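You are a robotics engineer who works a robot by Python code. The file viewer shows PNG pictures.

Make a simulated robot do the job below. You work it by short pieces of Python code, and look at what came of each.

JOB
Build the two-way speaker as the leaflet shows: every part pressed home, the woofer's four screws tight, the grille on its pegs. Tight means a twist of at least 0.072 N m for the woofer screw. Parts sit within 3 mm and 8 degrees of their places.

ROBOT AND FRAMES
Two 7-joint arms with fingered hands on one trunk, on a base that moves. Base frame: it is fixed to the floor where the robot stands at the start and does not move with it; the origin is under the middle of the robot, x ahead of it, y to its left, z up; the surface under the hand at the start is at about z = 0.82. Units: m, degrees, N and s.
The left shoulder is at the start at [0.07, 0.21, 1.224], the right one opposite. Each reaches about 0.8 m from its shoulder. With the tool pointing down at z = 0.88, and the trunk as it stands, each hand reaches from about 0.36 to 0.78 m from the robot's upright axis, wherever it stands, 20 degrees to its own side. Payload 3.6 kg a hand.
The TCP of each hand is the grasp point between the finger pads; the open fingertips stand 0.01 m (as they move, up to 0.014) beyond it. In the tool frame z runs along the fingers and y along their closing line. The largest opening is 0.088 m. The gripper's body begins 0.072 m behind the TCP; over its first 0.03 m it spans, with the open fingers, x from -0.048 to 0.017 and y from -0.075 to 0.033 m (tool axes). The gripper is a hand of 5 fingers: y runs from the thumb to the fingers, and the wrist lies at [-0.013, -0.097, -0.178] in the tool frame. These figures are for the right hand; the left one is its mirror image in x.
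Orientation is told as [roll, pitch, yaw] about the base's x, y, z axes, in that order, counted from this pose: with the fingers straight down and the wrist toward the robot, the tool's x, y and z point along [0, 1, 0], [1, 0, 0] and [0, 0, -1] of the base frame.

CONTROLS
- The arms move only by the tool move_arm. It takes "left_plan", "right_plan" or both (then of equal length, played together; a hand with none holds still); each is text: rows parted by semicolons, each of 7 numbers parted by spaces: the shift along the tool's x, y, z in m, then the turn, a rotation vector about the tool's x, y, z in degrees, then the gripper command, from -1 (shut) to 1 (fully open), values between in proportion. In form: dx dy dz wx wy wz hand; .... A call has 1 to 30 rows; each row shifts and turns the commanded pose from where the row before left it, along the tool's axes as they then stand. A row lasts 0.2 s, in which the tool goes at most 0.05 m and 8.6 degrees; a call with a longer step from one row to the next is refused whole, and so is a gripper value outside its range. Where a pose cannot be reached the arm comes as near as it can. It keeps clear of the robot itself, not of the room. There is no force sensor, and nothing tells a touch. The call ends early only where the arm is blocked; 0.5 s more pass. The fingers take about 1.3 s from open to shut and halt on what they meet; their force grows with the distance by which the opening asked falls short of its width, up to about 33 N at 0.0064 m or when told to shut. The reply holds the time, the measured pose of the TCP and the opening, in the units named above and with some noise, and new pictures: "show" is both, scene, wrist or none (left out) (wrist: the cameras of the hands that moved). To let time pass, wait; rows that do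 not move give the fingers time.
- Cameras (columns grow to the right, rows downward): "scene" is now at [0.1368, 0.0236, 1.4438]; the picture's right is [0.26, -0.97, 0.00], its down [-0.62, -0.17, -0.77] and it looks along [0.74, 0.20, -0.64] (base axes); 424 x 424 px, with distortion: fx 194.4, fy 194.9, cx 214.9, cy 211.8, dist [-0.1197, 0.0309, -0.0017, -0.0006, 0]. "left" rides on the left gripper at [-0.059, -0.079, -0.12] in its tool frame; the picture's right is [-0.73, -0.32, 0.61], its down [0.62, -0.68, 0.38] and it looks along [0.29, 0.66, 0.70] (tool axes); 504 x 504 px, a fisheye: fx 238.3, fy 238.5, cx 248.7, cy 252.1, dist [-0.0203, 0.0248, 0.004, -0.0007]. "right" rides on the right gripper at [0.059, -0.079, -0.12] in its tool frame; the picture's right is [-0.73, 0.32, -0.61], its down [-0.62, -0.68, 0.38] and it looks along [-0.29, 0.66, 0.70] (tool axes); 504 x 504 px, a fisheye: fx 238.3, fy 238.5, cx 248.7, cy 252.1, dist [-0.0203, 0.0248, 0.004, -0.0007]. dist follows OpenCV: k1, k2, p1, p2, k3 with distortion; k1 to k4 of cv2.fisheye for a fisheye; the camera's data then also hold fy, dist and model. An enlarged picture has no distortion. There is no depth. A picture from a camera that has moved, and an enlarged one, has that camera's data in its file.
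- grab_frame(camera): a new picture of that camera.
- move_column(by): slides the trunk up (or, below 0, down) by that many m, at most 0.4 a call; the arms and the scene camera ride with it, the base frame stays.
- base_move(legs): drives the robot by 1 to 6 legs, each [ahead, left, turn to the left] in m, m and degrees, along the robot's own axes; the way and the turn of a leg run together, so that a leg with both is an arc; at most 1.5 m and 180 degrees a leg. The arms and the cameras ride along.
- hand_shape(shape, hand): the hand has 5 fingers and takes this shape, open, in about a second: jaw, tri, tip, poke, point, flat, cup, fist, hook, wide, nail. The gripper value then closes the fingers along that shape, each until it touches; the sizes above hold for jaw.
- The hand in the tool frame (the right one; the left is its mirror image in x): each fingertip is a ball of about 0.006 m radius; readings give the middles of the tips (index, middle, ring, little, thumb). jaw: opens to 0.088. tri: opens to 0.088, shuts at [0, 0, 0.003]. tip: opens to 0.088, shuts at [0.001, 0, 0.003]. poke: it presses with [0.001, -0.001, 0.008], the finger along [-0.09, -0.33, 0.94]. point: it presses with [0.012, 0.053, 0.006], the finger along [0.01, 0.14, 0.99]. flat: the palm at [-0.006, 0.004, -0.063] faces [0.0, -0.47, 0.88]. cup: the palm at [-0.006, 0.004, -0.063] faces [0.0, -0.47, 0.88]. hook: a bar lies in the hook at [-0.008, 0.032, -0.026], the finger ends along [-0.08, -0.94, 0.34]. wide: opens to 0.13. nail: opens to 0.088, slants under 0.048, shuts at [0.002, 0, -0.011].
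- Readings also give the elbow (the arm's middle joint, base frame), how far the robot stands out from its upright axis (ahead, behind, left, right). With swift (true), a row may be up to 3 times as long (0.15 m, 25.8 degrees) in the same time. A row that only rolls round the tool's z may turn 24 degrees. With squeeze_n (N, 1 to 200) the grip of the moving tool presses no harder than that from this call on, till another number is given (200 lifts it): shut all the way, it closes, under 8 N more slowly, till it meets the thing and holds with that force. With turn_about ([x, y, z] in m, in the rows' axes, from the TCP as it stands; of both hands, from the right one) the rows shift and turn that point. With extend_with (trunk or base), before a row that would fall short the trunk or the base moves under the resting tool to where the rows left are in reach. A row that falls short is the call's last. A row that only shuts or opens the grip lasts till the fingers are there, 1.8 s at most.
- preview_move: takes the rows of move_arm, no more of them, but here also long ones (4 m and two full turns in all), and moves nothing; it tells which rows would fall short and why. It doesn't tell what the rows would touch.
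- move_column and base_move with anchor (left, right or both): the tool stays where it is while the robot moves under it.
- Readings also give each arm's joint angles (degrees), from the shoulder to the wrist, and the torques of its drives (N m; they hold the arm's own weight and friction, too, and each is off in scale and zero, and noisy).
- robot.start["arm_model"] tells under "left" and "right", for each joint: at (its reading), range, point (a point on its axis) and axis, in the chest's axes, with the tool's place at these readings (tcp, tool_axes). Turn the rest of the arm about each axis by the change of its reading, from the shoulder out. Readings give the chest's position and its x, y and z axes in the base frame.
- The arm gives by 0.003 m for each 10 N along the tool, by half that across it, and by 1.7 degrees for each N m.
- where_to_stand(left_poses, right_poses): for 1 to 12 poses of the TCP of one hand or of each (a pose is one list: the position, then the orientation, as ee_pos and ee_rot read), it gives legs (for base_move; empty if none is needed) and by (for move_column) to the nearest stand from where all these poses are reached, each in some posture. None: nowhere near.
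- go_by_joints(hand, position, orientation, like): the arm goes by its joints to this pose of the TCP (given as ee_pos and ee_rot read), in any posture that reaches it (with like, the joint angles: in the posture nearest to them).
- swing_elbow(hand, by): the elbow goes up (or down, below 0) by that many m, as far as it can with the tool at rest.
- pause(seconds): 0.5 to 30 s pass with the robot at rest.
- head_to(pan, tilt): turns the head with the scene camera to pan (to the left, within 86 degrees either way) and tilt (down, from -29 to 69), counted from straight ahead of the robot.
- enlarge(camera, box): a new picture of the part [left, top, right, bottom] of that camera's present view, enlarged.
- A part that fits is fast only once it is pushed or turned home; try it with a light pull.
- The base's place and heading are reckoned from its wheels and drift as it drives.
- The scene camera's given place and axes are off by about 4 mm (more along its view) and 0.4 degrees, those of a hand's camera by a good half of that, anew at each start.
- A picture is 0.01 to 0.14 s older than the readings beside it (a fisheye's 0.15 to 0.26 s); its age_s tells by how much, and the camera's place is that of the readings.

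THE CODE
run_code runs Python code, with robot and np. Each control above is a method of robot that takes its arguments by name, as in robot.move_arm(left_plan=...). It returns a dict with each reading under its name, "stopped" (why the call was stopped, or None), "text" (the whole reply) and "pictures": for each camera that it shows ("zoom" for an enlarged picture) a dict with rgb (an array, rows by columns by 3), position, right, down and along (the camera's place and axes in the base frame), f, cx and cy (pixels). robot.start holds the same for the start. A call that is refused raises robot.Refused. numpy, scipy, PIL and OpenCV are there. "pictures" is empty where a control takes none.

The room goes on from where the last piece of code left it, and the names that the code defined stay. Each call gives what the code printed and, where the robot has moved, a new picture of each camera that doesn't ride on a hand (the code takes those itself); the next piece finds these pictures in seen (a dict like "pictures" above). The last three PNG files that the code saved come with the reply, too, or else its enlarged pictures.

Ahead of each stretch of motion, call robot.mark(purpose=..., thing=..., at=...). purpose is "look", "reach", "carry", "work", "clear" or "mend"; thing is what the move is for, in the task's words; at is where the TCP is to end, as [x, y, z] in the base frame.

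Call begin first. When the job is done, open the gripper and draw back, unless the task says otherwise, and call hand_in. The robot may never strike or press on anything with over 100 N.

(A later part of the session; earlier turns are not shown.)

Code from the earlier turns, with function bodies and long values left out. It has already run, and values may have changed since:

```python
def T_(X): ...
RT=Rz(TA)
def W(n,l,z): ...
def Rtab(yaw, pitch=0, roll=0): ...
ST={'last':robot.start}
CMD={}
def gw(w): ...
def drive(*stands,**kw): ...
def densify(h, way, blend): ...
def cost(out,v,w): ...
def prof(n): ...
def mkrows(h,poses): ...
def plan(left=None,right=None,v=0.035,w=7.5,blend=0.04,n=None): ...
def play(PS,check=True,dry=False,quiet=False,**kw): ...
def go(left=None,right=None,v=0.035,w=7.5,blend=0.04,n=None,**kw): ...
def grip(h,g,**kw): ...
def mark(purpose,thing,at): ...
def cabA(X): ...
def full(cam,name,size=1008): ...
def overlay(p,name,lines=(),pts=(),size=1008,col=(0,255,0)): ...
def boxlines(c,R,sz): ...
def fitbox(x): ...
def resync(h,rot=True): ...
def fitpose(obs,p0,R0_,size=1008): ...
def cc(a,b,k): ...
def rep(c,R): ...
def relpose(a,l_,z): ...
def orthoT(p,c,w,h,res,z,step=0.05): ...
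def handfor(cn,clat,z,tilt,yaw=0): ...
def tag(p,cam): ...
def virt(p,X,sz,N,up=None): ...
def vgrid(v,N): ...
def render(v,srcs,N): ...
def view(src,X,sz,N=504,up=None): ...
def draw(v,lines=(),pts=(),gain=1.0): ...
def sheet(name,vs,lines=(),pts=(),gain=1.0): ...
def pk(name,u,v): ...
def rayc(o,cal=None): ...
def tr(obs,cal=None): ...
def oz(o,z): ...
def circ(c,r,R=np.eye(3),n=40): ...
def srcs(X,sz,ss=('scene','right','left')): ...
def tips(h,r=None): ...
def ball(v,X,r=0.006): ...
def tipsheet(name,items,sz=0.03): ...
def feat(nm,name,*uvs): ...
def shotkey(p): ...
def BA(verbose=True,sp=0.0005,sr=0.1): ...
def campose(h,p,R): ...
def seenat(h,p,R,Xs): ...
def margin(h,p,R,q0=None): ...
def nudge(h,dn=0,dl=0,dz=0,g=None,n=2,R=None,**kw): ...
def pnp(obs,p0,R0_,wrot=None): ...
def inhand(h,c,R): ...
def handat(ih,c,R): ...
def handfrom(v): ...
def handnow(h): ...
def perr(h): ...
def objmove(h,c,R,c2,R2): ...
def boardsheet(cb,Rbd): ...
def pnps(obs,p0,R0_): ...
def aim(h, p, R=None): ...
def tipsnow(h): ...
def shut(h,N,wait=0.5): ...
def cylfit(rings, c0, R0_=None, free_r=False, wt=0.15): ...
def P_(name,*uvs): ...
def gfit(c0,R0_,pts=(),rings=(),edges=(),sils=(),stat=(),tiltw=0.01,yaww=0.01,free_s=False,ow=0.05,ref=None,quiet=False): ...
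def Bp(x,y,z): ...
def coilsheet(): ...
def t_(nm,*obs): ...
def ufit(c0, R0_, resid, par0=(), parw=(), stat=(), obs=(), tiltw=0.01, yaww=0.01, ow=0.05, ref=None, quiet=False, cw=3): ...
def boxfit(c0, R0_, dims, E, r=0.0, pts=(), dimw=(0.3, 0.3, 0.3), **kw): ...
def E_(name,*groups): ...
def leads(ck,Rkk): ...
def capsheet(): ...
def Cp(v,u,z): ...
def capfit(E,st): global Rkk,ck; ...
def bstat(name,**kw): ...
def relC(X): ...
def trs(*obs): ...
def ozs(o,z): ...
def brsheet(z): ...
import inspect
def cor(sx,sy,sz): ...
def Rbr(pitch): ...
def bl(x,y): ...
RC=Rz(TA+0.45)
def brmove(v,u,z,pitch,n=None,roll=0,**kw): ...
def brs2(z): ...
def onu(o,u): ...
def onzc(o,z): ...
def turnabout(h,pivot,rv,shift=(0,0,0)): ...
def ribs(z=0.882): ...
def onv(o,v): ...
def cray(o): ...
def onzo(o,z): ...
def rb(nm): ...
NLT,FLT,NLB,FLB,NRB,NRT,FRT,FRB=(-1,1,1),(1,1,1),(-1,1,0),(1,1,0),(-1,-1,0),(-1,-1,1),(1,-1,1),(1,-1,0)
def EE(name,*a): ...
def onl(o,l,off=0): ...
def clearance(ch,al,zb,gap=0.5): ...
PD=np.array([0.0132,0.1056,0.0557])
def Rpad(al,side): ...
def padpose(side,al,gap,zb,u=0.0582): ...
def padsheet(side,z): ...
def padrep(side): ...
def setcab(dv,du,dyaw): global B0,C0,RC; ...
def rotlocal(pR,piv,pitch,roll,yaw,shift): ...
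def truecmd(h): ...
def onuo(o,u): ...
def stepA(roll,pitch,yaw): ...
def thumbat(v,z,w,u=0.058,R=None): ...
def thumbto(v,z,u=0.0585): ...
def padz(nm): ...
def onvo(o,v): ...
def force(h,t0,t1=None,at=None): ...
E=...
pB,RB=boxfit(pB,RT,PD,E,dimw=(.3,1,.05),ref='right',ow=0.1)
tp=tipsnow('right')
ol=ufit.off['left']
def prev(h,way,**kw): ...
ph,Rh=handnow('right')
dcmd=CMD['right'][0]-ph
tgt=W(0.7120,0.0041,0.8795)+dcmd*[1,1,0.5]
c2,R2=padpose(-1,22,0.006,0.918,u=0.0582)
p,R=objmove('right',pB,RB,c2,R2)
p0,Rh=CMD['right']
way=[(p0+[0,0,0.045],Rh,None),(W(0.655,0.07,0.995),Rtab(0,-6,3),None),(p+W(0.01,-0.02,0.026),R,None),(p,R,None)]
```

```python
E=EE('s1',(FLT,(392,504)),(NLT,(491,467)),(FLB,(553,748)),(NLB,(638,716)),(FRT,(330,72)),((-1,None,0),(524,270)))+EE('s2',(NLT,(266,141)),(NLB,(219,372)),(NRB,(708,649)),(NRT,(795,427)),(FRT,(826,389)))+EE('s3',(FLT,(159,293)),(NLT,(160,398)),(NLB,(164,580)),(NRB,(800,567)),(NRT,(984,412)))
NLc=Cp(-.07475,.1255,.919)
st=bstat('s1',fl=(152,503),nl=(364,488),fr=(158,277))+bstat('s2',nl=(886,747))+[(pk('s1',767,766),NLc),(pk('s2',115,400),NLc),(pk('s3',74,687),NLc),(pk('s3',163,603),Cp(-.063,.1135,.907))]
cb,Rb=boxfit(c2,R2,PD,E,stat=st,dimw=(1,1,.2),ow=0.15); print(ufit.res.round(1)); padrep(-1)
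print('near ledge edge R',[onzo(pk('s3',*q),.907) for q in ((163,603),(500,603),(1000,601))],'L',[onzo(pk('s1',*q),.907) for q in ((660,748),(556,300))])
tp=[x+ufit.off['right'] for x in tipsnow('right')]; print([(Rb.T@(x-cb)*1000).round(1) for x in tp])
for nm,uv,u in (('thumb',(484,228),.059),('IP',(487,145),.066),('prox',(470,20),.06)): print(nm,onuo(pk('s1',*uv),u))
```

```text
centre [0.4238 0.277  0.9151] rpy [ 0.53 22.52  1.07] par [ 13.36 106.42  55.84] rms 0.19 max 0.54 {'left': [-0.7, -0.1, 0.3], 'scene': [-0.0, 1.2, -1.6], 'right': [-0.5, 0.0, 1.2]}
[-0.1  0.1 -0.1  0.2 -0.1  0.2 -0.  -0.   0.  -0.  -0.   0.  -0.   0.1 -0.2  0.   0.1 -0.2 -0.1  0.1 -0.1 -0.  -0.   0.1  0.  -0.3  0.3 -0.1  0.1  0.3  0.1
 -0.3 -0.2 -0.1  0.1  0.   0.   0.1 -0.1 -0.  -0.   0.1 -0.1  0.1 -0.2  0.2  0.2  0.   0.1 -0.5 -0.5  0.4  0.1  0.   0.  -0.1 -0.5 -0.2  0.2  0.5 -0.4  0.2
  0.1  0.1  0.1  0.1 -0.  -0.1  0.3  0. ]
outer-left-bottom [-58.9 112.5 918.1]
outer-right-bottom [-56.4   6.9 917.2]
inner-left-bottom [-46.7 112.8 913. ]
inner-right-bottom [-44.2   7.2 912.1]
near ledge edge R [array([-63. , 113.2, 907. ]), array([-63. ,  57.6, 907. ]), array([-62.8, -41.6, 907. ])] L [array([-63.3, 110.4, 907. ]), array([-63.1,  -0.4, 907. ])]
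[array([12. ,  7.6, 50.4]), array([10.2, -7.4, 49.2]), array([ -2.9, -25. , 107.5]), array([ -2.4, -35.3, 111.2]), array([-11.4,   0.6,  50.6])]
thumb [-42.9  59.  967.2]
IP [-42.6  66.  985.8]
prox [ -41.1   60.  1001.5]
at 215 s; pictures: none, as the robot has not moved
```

```python
o=ufit.off['right']; way=[]
for al,gap,zb in ((22,0.004,0.912),(21,0.003,0.89),(20,0.0015,0.853)):
    c2,R2=padpose(-1,al,gap,zb,u=0.0581); p,R=objmove('right',cb-o,Rb,c2-o,R2); way.append((p,R,None))
go(right=way,n=8,blend=0.004)
X=Cp(-0.045,0.058,0.875)
sheet('s1',[view('left',X,0.15,1008)],gain=1.3); sheet('s3',[view('right',X,0.16,1008)],gain=1.3)
```

```text
right T [0.4406 0.2727 0.901 ] err mm [ 0.1 -0.5 -0.8] deg [ 0.  0. -0.] w 0.0057 q [  82   -8 -104   91   63  -80  109] elb [ 0.43 -0.03  1.17]
at 217 s; pictures: scene, s1.png, s3.png
```

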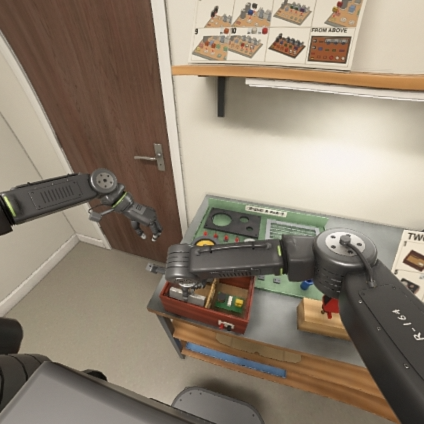

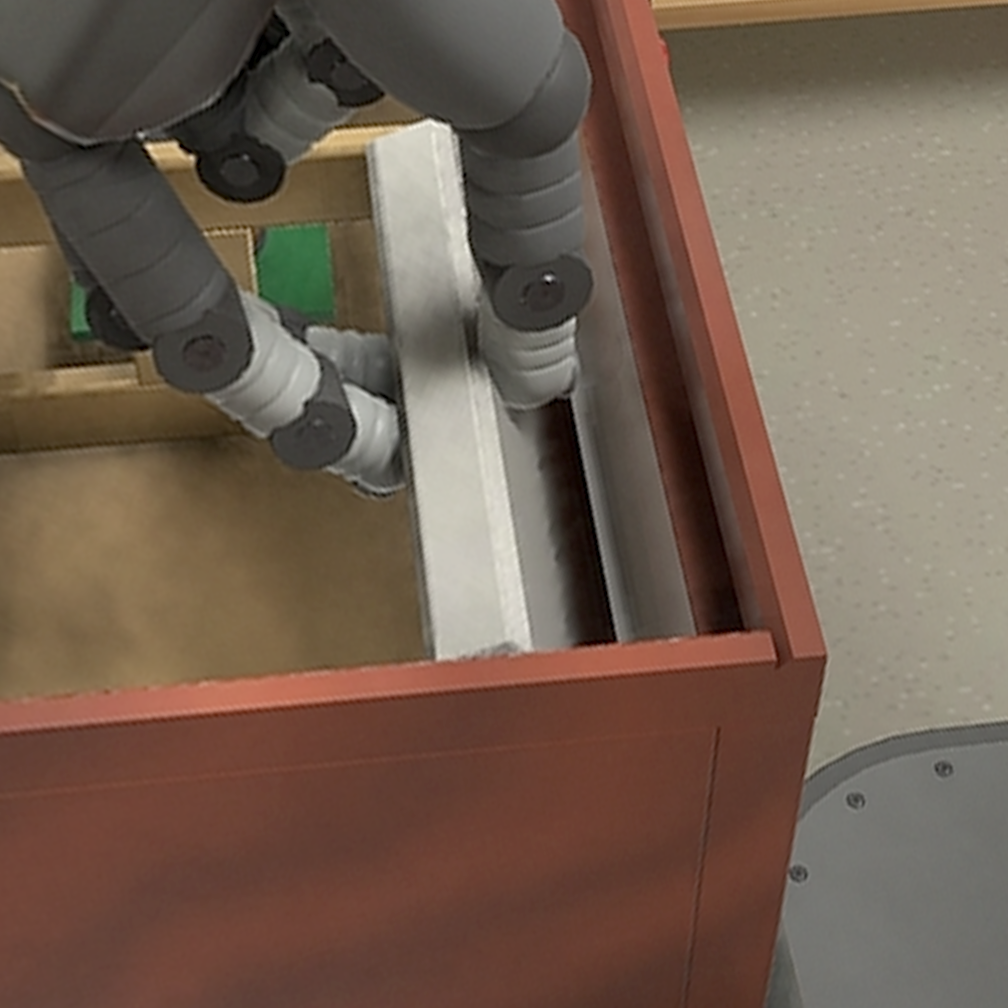

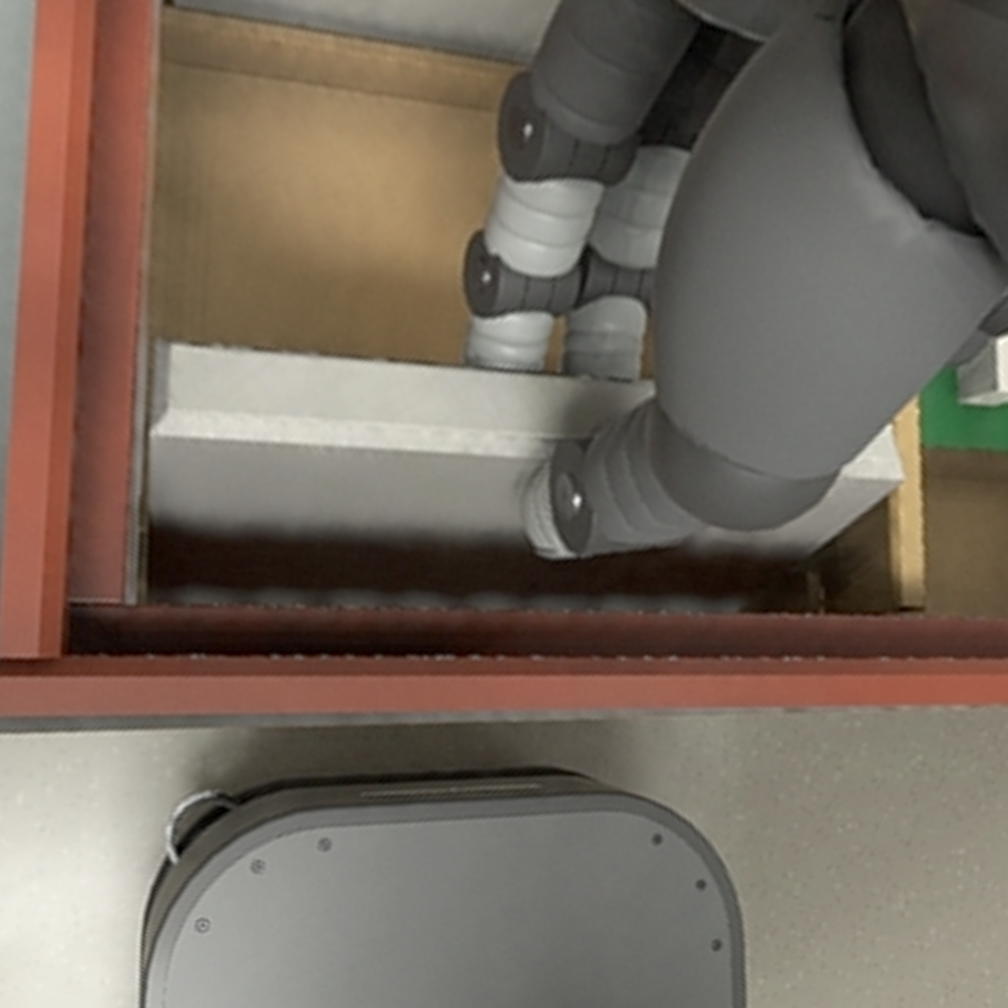

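```python
PD=np.array([0.0133,0.106,0.0557])
E=EE('s1',(FRT,(365,147)),((1,None,1),(430,658)),((-1,None,1),(530,650)),((-1,None,1),(490,380)),((-1,None,0),(617,641)),((-1,None,0),(571,402)))+EE('s3',(FLT,(156,341)),(NLT,(149,433)),(NRT,(904,480)),((-1,-1,None),(810,555)),((-1,1,None),(148,590)))
st=[(pk('s1',827,654),NLc),(pk('s3',128,603),Cp(-.063,.1135,.907)),(pk('s3',160,62),Cp(.0428,.1135,.8305))]+bstat('s1',nl=(333,314))
cb,Rb=boxfit(c2,R2,PD,E,stat=st,dimw=(2,2,2),ow=0.15); print(ufit.res.round(1)); padrep(-1)
for nm,uv,u in (('thumb',(528,365),.059),('IP',(541,292),.066),('MCP',(530,85),.06)): print(nm,onuo(pk('s1',*uv),u))
print('ledge',[onzo(pk('s1',*q),.907) for q in ((697,634),(590,180))],onzo(pk('s3',900,613),.907))
```

```text
centre [0.4196 0.2756 0.8512] rpy [-0.26 19.86 -0.62] par [ 13.31 105.98  55.7 ] rms 0.24 max 0.53 {'left': [-0.5, -0.5, -0.2], 'right': [0.1, -0.2, 1.0]}
[-0.2 -0.   0.  -0.2  0.2 -0.3  0.  -0.  -0.1  0.1 -0.  -0.1 -0.2 -0.   0.1 -0.1  0.1 -0.   0.1  0.3  0.5 -0.4  0.1  0.4  0.   0.1 -0.4 -0.  -0.5 -0.5  0.4]
outer-left-bottom [-61.9 111.4 853.3]
outer-right-bottom [-61.9   5.4 853.7]
inner-left-bottom [-49.4 111.3 848.8]
inner-right-bottom [-49.4   5.3 849.2]
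thumb [-49.   59.  904.4]
IP [-49.6  66.  924.4]
MCP [-48.7  60.  953.3]
ledge [array([-63.4, 110.8, 907. ]), array([-62.7,  23.9, 907. ])] [-62.6   7.9 907. ]
at 217 s; pictures: none, as the robot has not moved
```

```python
o=ufit.off['right']
c2,R2=padpose(-1,18.5,0.001,0.8425,u=0.0583); p,R=objmove('right',cb-o,Rb,c2-o,R2)
t0=np.array(ST['last']['right_joint torques'])
go(right=[(p,R,None)],n=4); print(force('right',t0))
p1=p+RC@np.array([0.0015,0,0])
play({'right':[(p1,R,gw(0.0165)),(p1,R,gw(0.0165))]},squeeze_n=200)
sheet('s1',[view('left',X,0.15,1008)],gain=1.3); sheet('s3',[view('right',X,0.16,1008)],gain=1.3); print(ST['last']['right_fingertips'])
```

```text
right T [0.439  0.2726 0.8911] err mm [-0.2 -0.4 -0.3] deg [-0.1  0.1  0.2] w 0.0057 q [  79   -8 -104   91   60  -80  109] elb [ 0.43 -0.04  1.16]
(array([ 0.4,  0. , -0.8]), array([-0.07,  0.32, -0.05,  0.34, -0.05,  0.01, -0.  ]))
right T [0.4413 0.2733 0.8907] err mm [ 0.5  0.3 -0.7] deg [-0.1  0.1  0.2] w 0.015 q [  79   -8 -104   91   60  -80  109] elb [ 0.43 -0.03  1.16]
[[0.0083, 0.0152, 0.0038], [-0.0065, 0.0137, 0.0038], [-0.0214, -0.0043, -0.0549], [-0.0314, -0.0035, -0.0592], [-0.0005, -0.0177, 0.0031]]
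at 219 s; pictures: scene, s1.png, s3.png
```

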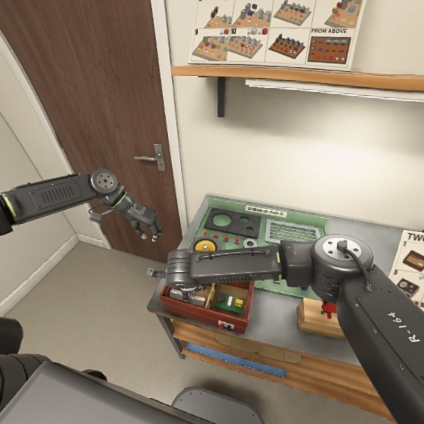

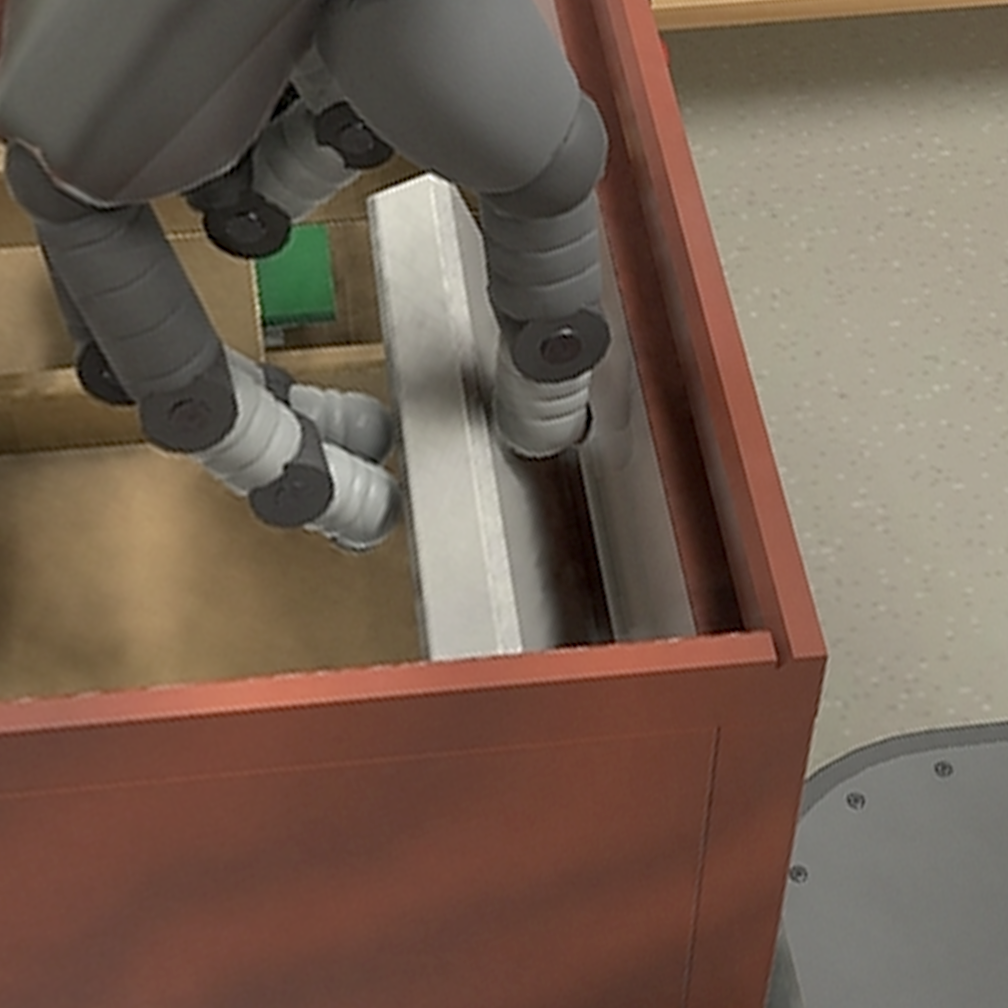

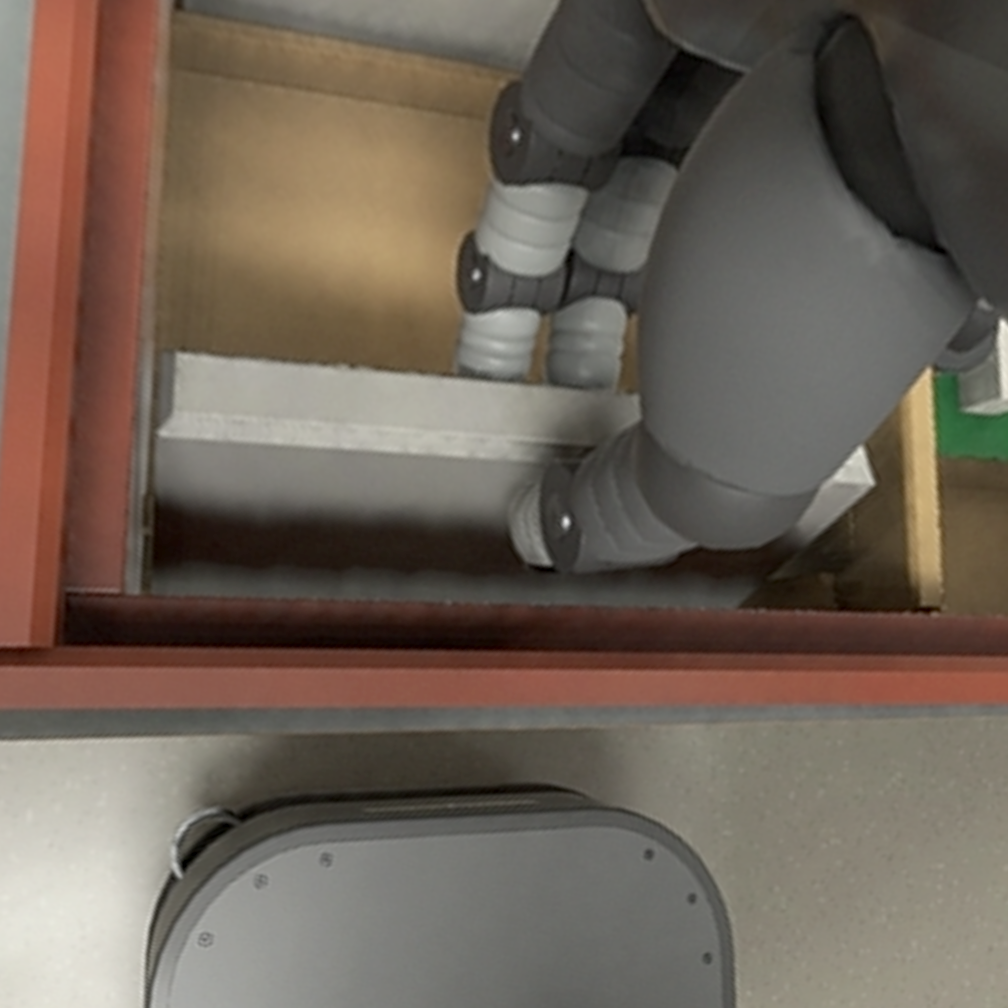

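```python
Rs=Rtab(-0.5,-14,4)
def fingat(v,z,w=0.066,u=0.058,R=None):
    R=Rs if R is None else R
    return (Cp(v,u,z)-o-R@np.array([0,w/2+0.0055,0.003]),R,gw(w))
p0,Rc_=CMD['right']
way=[(p0+RC@np.array([0.004,0,0.014]),Rc_,gw(0.018)),(Cp(-0.036,0.058,0.927)-o,Rtab(-0.5,-16,4),gw(0.035)),fingat(-0.017,0.910),fingat(-0.018,0.887)]
for k in ([fingat(-0.041,0.884)],[fingat(-0.041,0.884),fingat(-0.054,0.90),fingat(-0.057,0.885)]): print(prev('right',way+k))
mark('work','damping pad',fingat(-0.041,0.884)[0])
go(right=way,n=10,blend=0.006)
sheet('s1',[view('left',Cp(-0.05,0.058,0.895),0.16,1008)],gain=1.3); print([relC(x+o) for x in tipsnow('right')])
```

```text
every row is in reach
every row is in reach
right T [0.42   0.2752 0.8984] err mm [-0.6  0.   0.2] deg [ 0.3  0.3 -0.1] w 0.0674 q [  83  -10 -108   97   58  -80  117] elb [ 0.43 -0.03  1.18]
[array([-18.3,  66.9, 885.3]), array([-19. ,  52.7, 885.4]), array([-49.9,  35.2, 944.5]), array([-50.2,  24.6, 948.3]), array([-95.6,  59.6, 905.8])]
at 222 s; pictures: scene, s1.png
```

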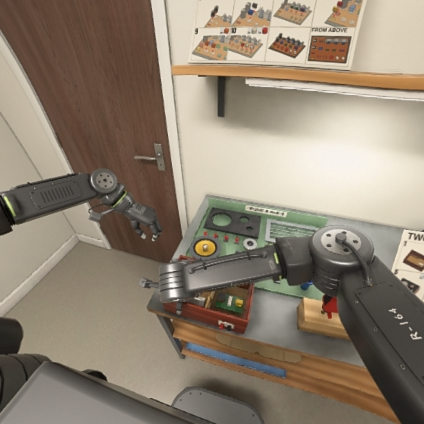

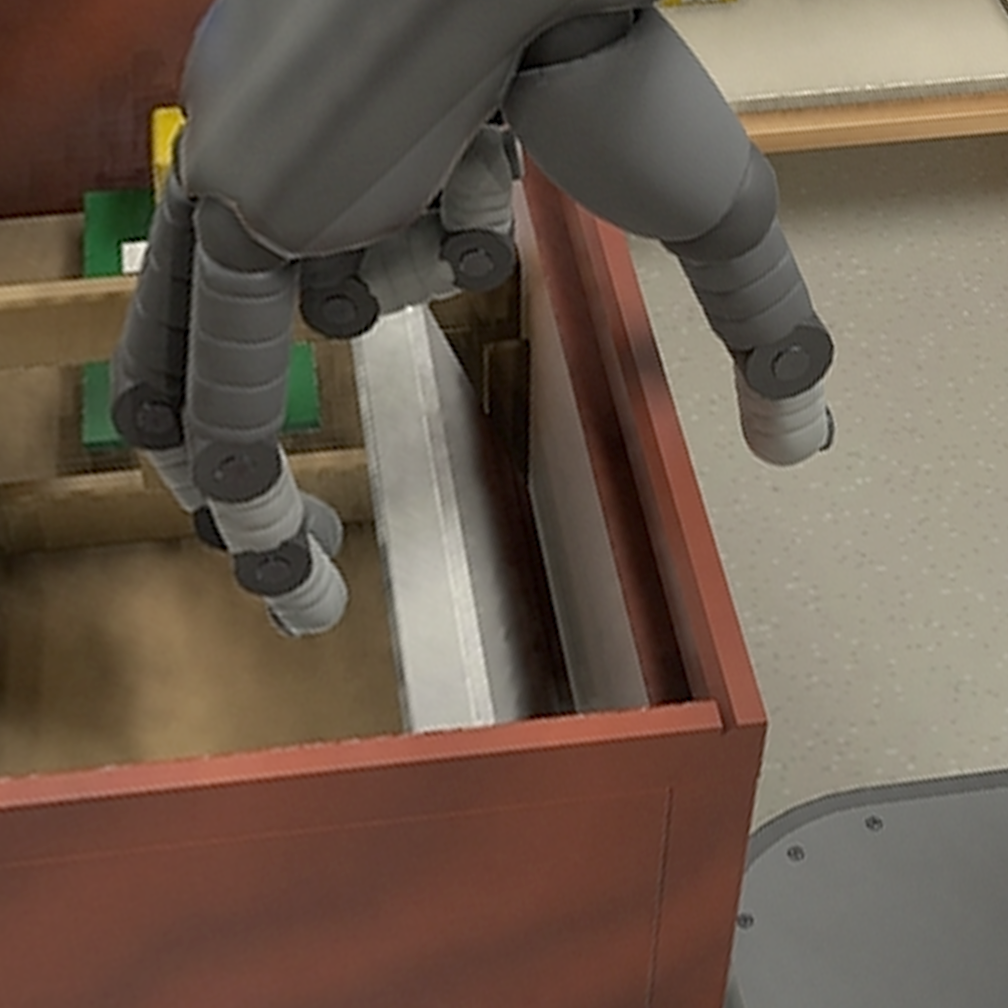

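```python
a=onuo(pk('s1',340,303),.044); b=onuo(pk('s1',478,258),.044); print(a,b,onuo(pk('s1',308,597),.067))
if min(a[2]-7.5,b[2]-6)>921:
    p0,Rc_=CMD['right']
    go(right=[(p0+RC@np.array([-0.0215,0,0.0]),Rc_,None)],n=6)
    sheet('s1',[view('left',Cp(-0.05,0.058,0.885),0.15,1008)],gain=1.3); sheet('s3',[view('right',Cp(-0.05,0.058,0.885),0.16,1008)],gain=1.3); print([relC(x+o) for x in tipsnow('right')])
```

```text
[-27.8  44.  927.3] [-48.8  44.  933.5] [-18.5  67.  887.8]
at 222 s; pictures: none, as the robot has not moved
```

```python
p0,Rc_=CMD['right']
go(right=[(p0+RC@np.array([-0.0215,0,-0.001]),Rc_,None)],n=6)
sheet('s1',[view('left',Cp(-0.05,0.058,0.885),0.15,1008)],gain=1.3); sheet('s3',[view('right',Cp(-0.05,0.058,0.885),0.16,1008)],gain=1.3); print([relC(x+o) for x in tipsnow('right')])
```

```text
right T [0.3969 0.2752 0.8998] err mm [-2.1 -0.2  2.6] deg [ 0.3  0.4 -0.1] w 0.0674 q [  83  -11 -109  100   57  -81  121] elb [ 0.43 -0.02  1.18]
[array([-40.9,  67.1, 884.6]), array([-41.6,  52.9, 884.8]), array([-72.3,  35.5, 944. ]), array([-72.6,  24.9, 947.9]), array([-118.2,   59.8,  905.4])]
at 223 s; pictures: scene, s1.png, s3.png
```

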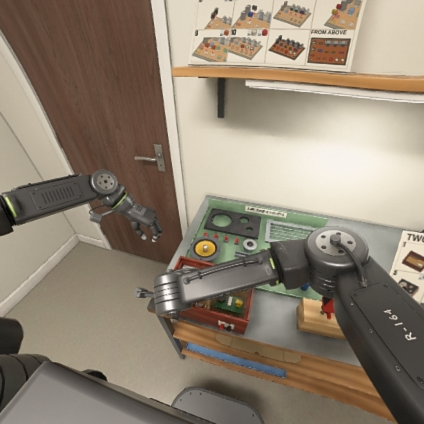

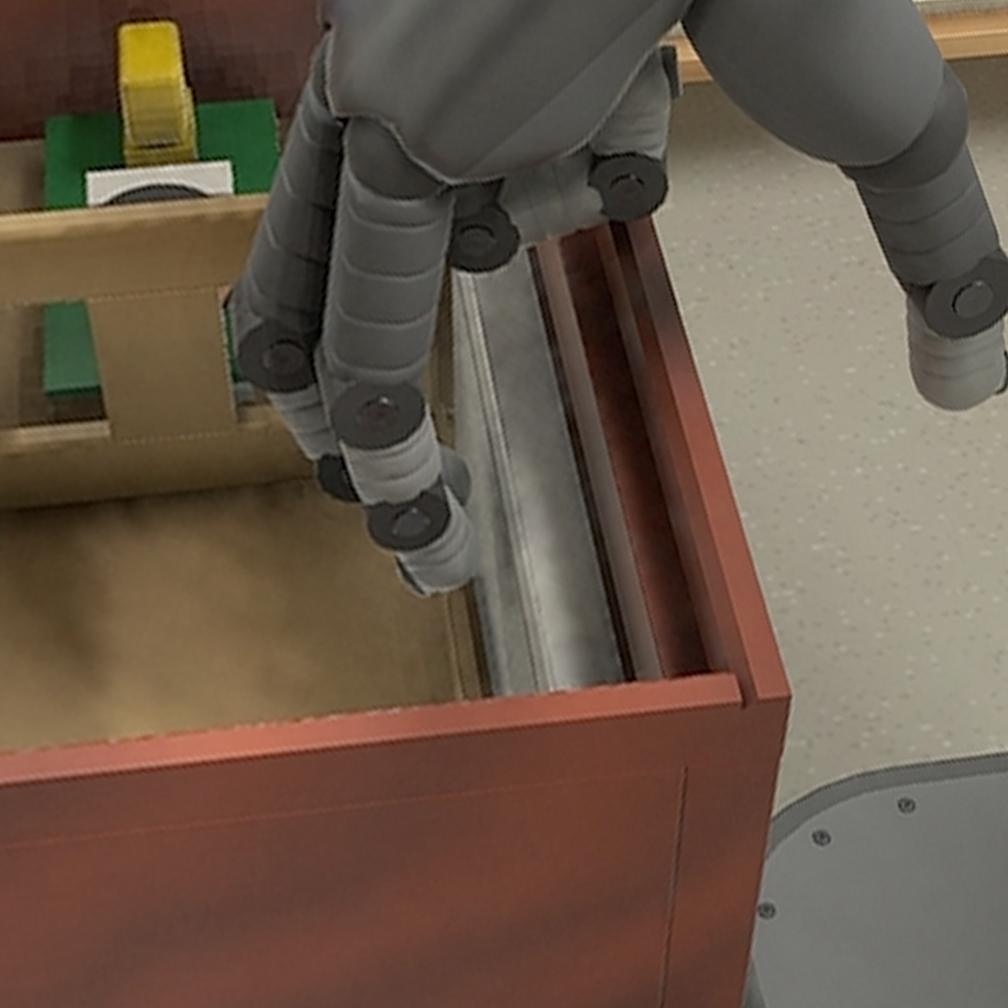

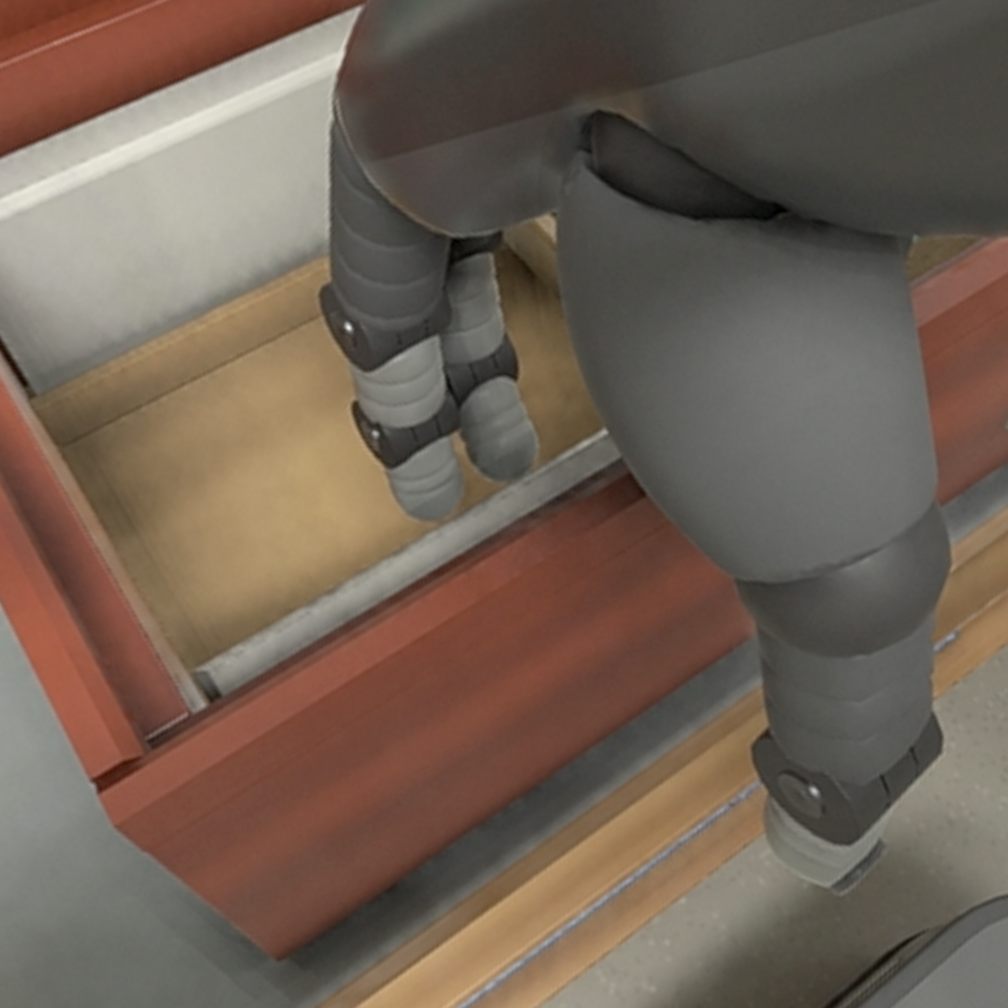

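```python
p0,Rc_=CMD['right']; f0=(relC(tipsnow('right')[0]+o)+relC(tipsnow('right')[1]+o))/2000; print(f0)
def fto(v,z,u=0.059): return (p0+RC@(np.array([v,u,z])-f0),Rc_,None)
go(right=[fto(-0.039,0.897),fto(-0.046,0.904),fto(-0.0535,0.9025)],n=6,blend=0.003)
def padz2(nm): sheet(nm,[view('left',Cp(-.054,.06,.893),0.05),view('left',Cp(-.054,.004,.888),0.04),view('scene',Cp(-.05,.105,.895),0.05),view('scene',Cp(-.05,.003,.893),0.05)],gain=1.7)
padz2('s1'); print([relC(x+o) for x in tipsnow('right')][:2]); t0=np.array(ST['last']['right_joint torques'])
```

```text
[-0.0413  0.06    0.8847]
right T [0.3855 0.2741 0.9142] err mm [-1.3 -0.3 -0.8] deg [ 0.3  0.3 -0.1] w 0.0674 q [  87  -12 -109  103   60  -81  124] elb [ 0.43 -0.01  1.2 ]
[array([-52.8,  65. , 901.4]), array([-53.5,  50.8, 901.5])]
at 225 s; pictures: scene, s1.png
```

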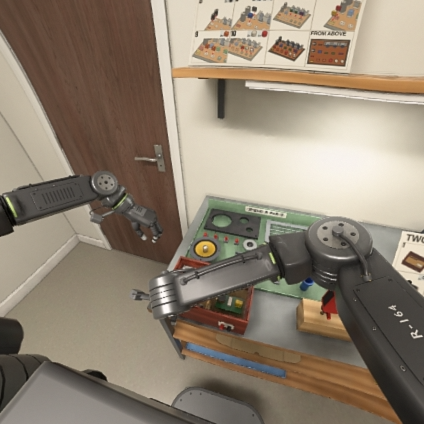

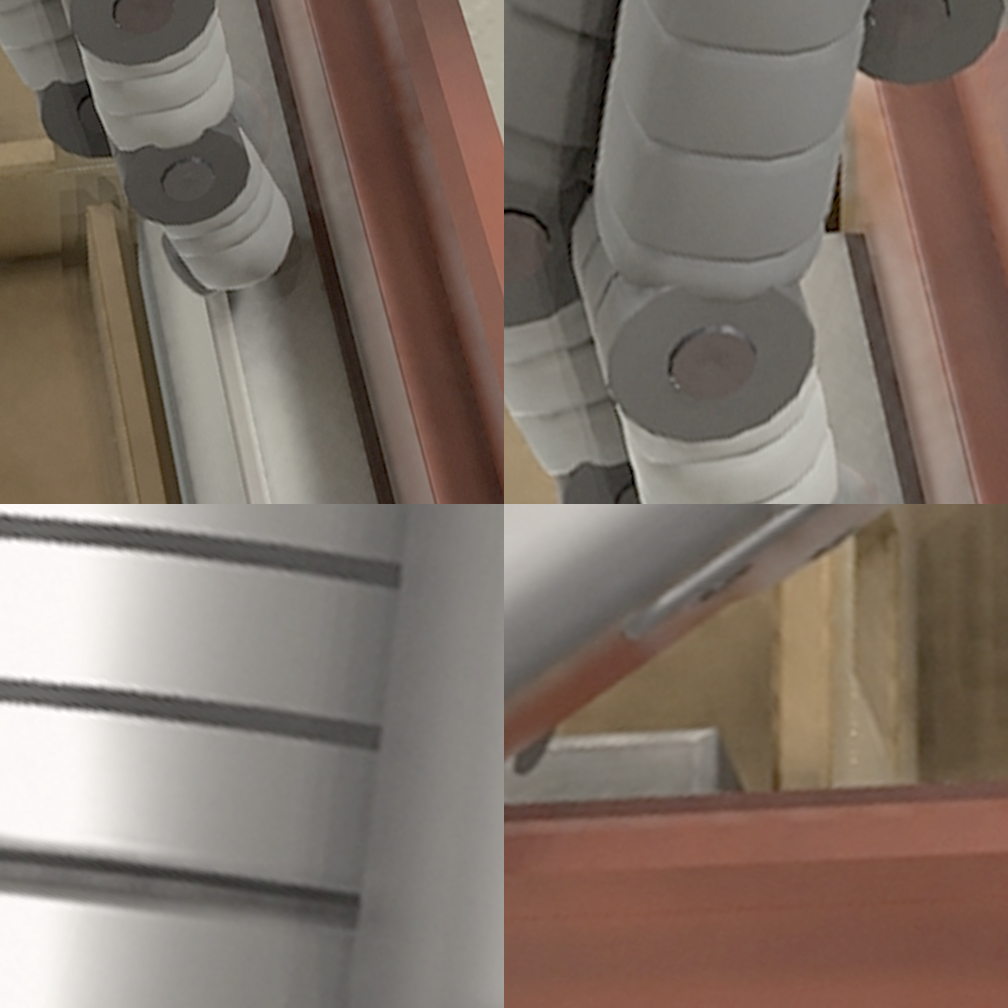

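```python
print(onuo(pk('s1',864,234),.0053))
p0,Rc_=CMD['right']
go(right=[(p0+RC@np.array([-0.0015,0,-0.004]),Rc_,None),(p0+RC@np.array([-0.0035,0,-0.013]),Rc_,None)],n=5,blend=0.001)
padz2('s2'); print([relC(x+o) for x in tipsnow('right')][:2],ST['last']['right_fingertips'][:2],force('right',t0,at=[0,.038,.003]))
```

```text
[-63.2   5.3 889.9]
right T [0.3854 0.2737 0.9101] err mm [ 2.1 -0.8  8.1] deg [ 0.1 -1.3 -0.1] w 0.0665 q [  86  -13 -110  102   58  -82  125] elb [ 0.43 -0.01  1.2 ]
[array([-52.4,  66.4, 895.8]), array([-53.,  51., 898.])] [[0.0071, 0.0396, 0.0047], [-0.0081, 0.0385, 0.0016]] (array([ -2.3,   2.2, -20.3]), array([ 0.69, -0.1 , -0.05, -0.2 ,  0.07,  0.04,  0.04]))
at 226 s; pictures: scene, s2.png
```

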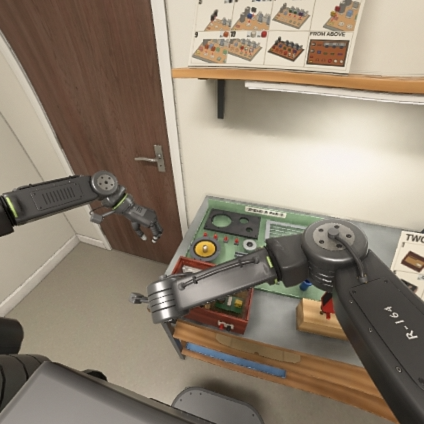

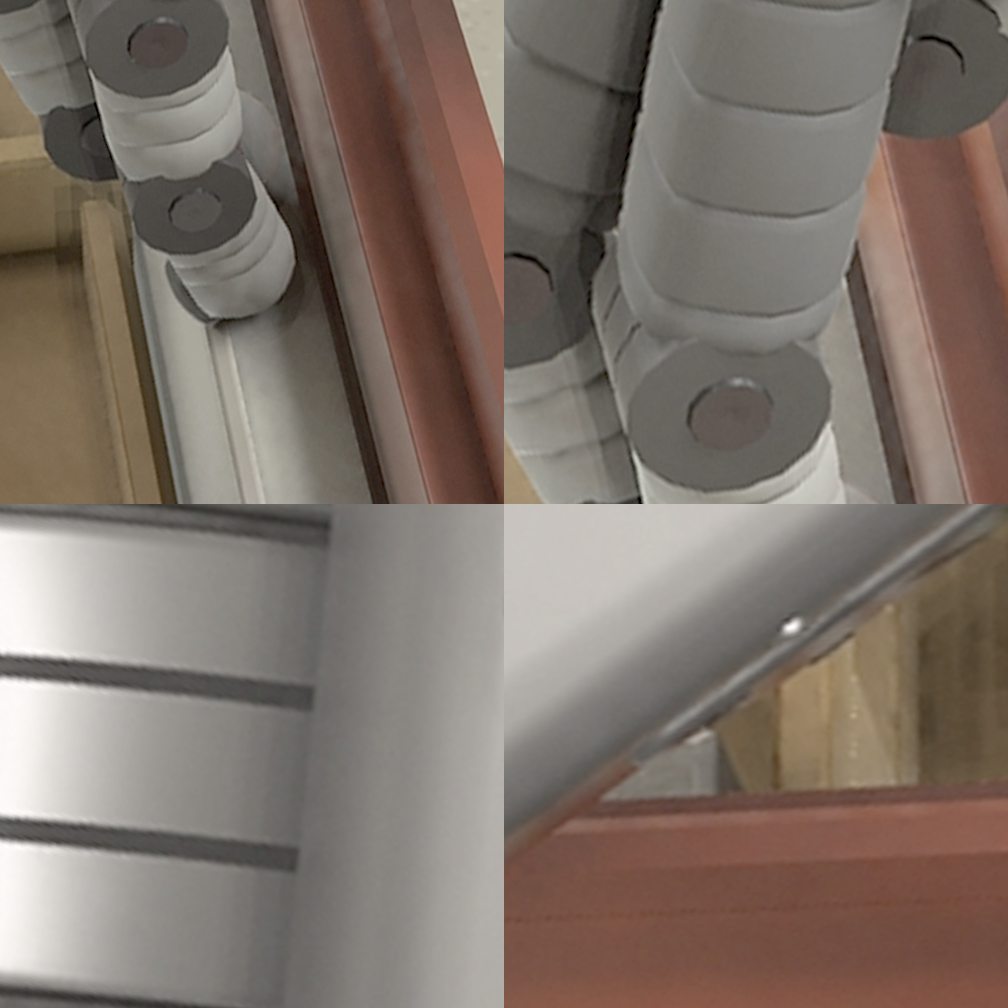

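```python
p0,Rc_=CMD['right']
go(right=[(p0+RC@np.array([0.0042,0,0.001]),Rc_,None)],n=3)
padz2('s2'); print([relC(x+o) for x in tipsnow('right')][:2],ST['last']['right_fingertips'][:2],force('right',t0,at=[0,.038,.003]))
```

```text
right T [0.389  0.2749 0.9103] err mm [1.5 0.5 7.3] deg [-0.2 -1.2 -0.1] w 0.0658 q [  86  -12 -110  102   59  -82  124] elb [ 0.43 -0.01  1.2 ]
[array([-50.2,  66.3, 898.3]), array([-53.4,  52.5, 899.1])] [[0.0071, 0.0396, 0.0047], [-0.0067, 0.0363, 0.0037]] (array([  1.3,   2.4, -20.3]), array([ 0.14, -0.1 ,  0.03, -0.15,  0.03,  0.01,  0.03]))
at 228 s; pictures: scene, s2.png
```

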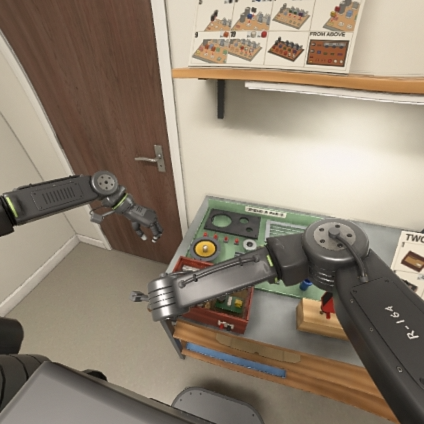

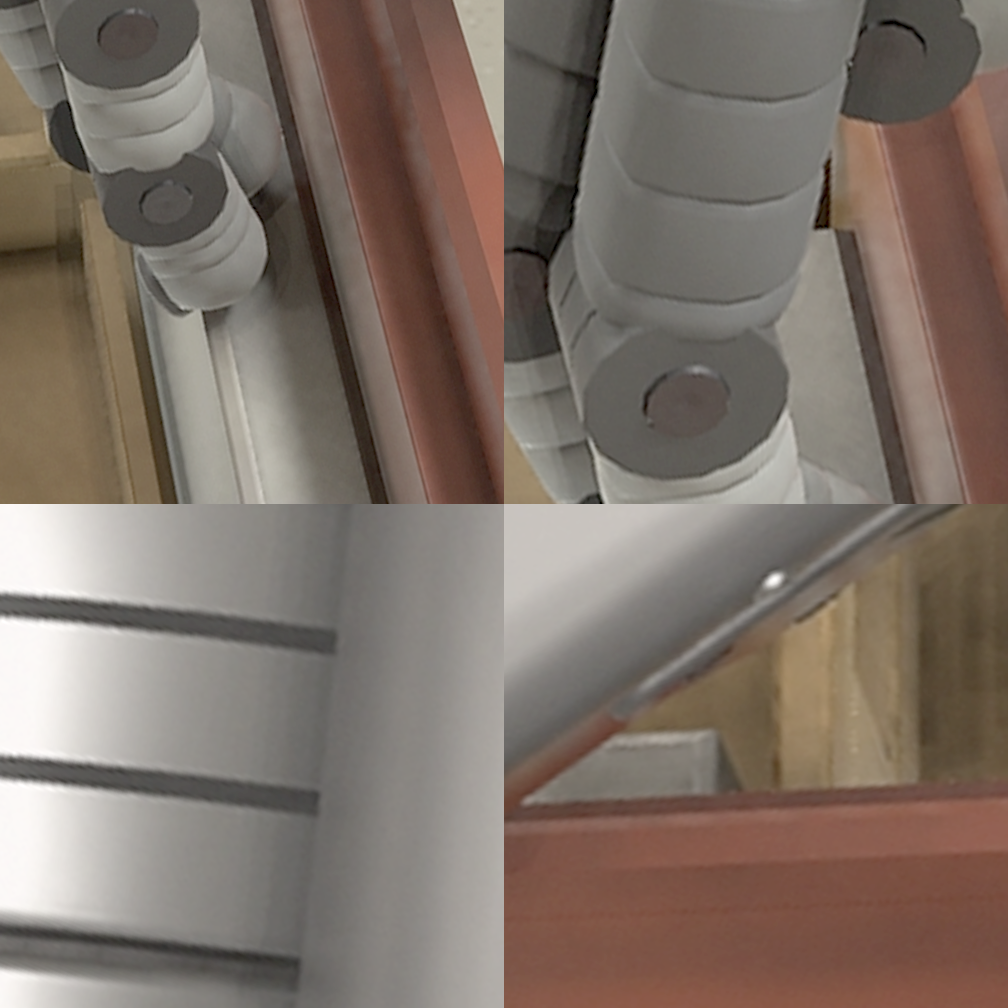

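```python
print('outer edge',[onzo(pk('s2',*q),.8897) for q in ((384,500),(265,0),(856,230),(912,500))])
print('inner edge',[onzo(pk('s2',*q),.8897) for q in ((247,500),(206,320))])
print('ledge',[onzo(pk('s2',*q),.907) for q in ((430,500),(303,0),(880,130),(968,500))])
print('pad/rail boundary',[onzo(pk('s2',*q),.8435) for q in ((177,500),(140,290))],'rail foot',[onzo(pk('s2',*q),.831) for q in ((118,500),(84,250))])
```

```text
outer edge [array([-62.4,  90.6, 889.7]), array([-62.5,  19.7, 889.7]), array([-62.7,   4.5, 889.7]), array([-62.4,  35.7, 889.7])]
inner edge [array([-49.7,  88.6, 889.7]), array([-49.3,  65.4, 889.7])]
ledge [array([-63.2, 105.1, 907. ]), array([-63.2,  39.5, 907. ]), array([-63. ,  13.5, 907. ]), array([-63.1,  54.1, 907. ])]
pad/rail boundary [array([-47.8,  49.9, 843.5]), array([-48. ,  17.3, 843.5])] rail foot [array([-42.3,  38.7, 831. ]), array([-43.2,  -2.2, 831. ])]
at 228 s; pictures: none, as the robot has not moved
```

```python
Xb=W(0.838,0.217,0.848)
sheet('s1',[view('scene',Xb,0.27,1008)],gain=1.8); sheet('s2',[view('left',Xb,0.24,1008)],gain=1.8)
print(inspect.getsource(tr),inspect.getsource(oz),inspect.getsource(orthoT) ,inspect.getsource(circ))
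```

```text
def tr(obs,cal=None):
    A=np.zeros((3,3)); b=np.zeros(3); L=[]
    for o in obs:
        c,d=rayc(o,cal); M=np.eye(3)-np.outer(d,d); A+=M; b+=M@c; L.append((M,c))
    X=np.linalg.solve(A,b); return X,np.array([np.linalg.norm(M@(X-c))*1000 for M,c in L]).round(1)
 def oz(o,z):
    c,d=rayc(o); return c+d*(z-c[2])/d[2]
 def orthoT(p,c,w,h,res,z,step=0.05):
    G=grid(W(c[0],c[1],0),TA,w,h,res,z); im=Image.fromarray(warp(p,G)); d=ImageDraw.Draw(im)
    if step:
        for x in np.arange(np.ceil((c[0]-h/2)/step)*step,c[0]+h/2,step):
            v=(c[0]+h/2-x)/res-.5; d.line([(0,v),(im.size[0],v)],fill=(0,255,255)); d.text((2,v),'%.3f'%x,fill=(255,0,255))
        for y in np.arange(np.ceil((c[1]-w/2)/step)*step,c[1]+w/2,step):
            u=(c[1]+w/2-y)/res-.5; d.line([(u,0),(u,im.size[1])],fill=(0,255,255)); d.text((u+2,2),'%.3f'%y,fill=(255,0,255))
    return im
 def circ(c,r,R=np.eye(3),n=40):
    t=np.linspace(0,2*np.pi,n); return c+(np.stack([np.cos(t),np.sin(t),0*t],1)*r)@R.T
at 228 s; pictures: s1.png, s2.png
```

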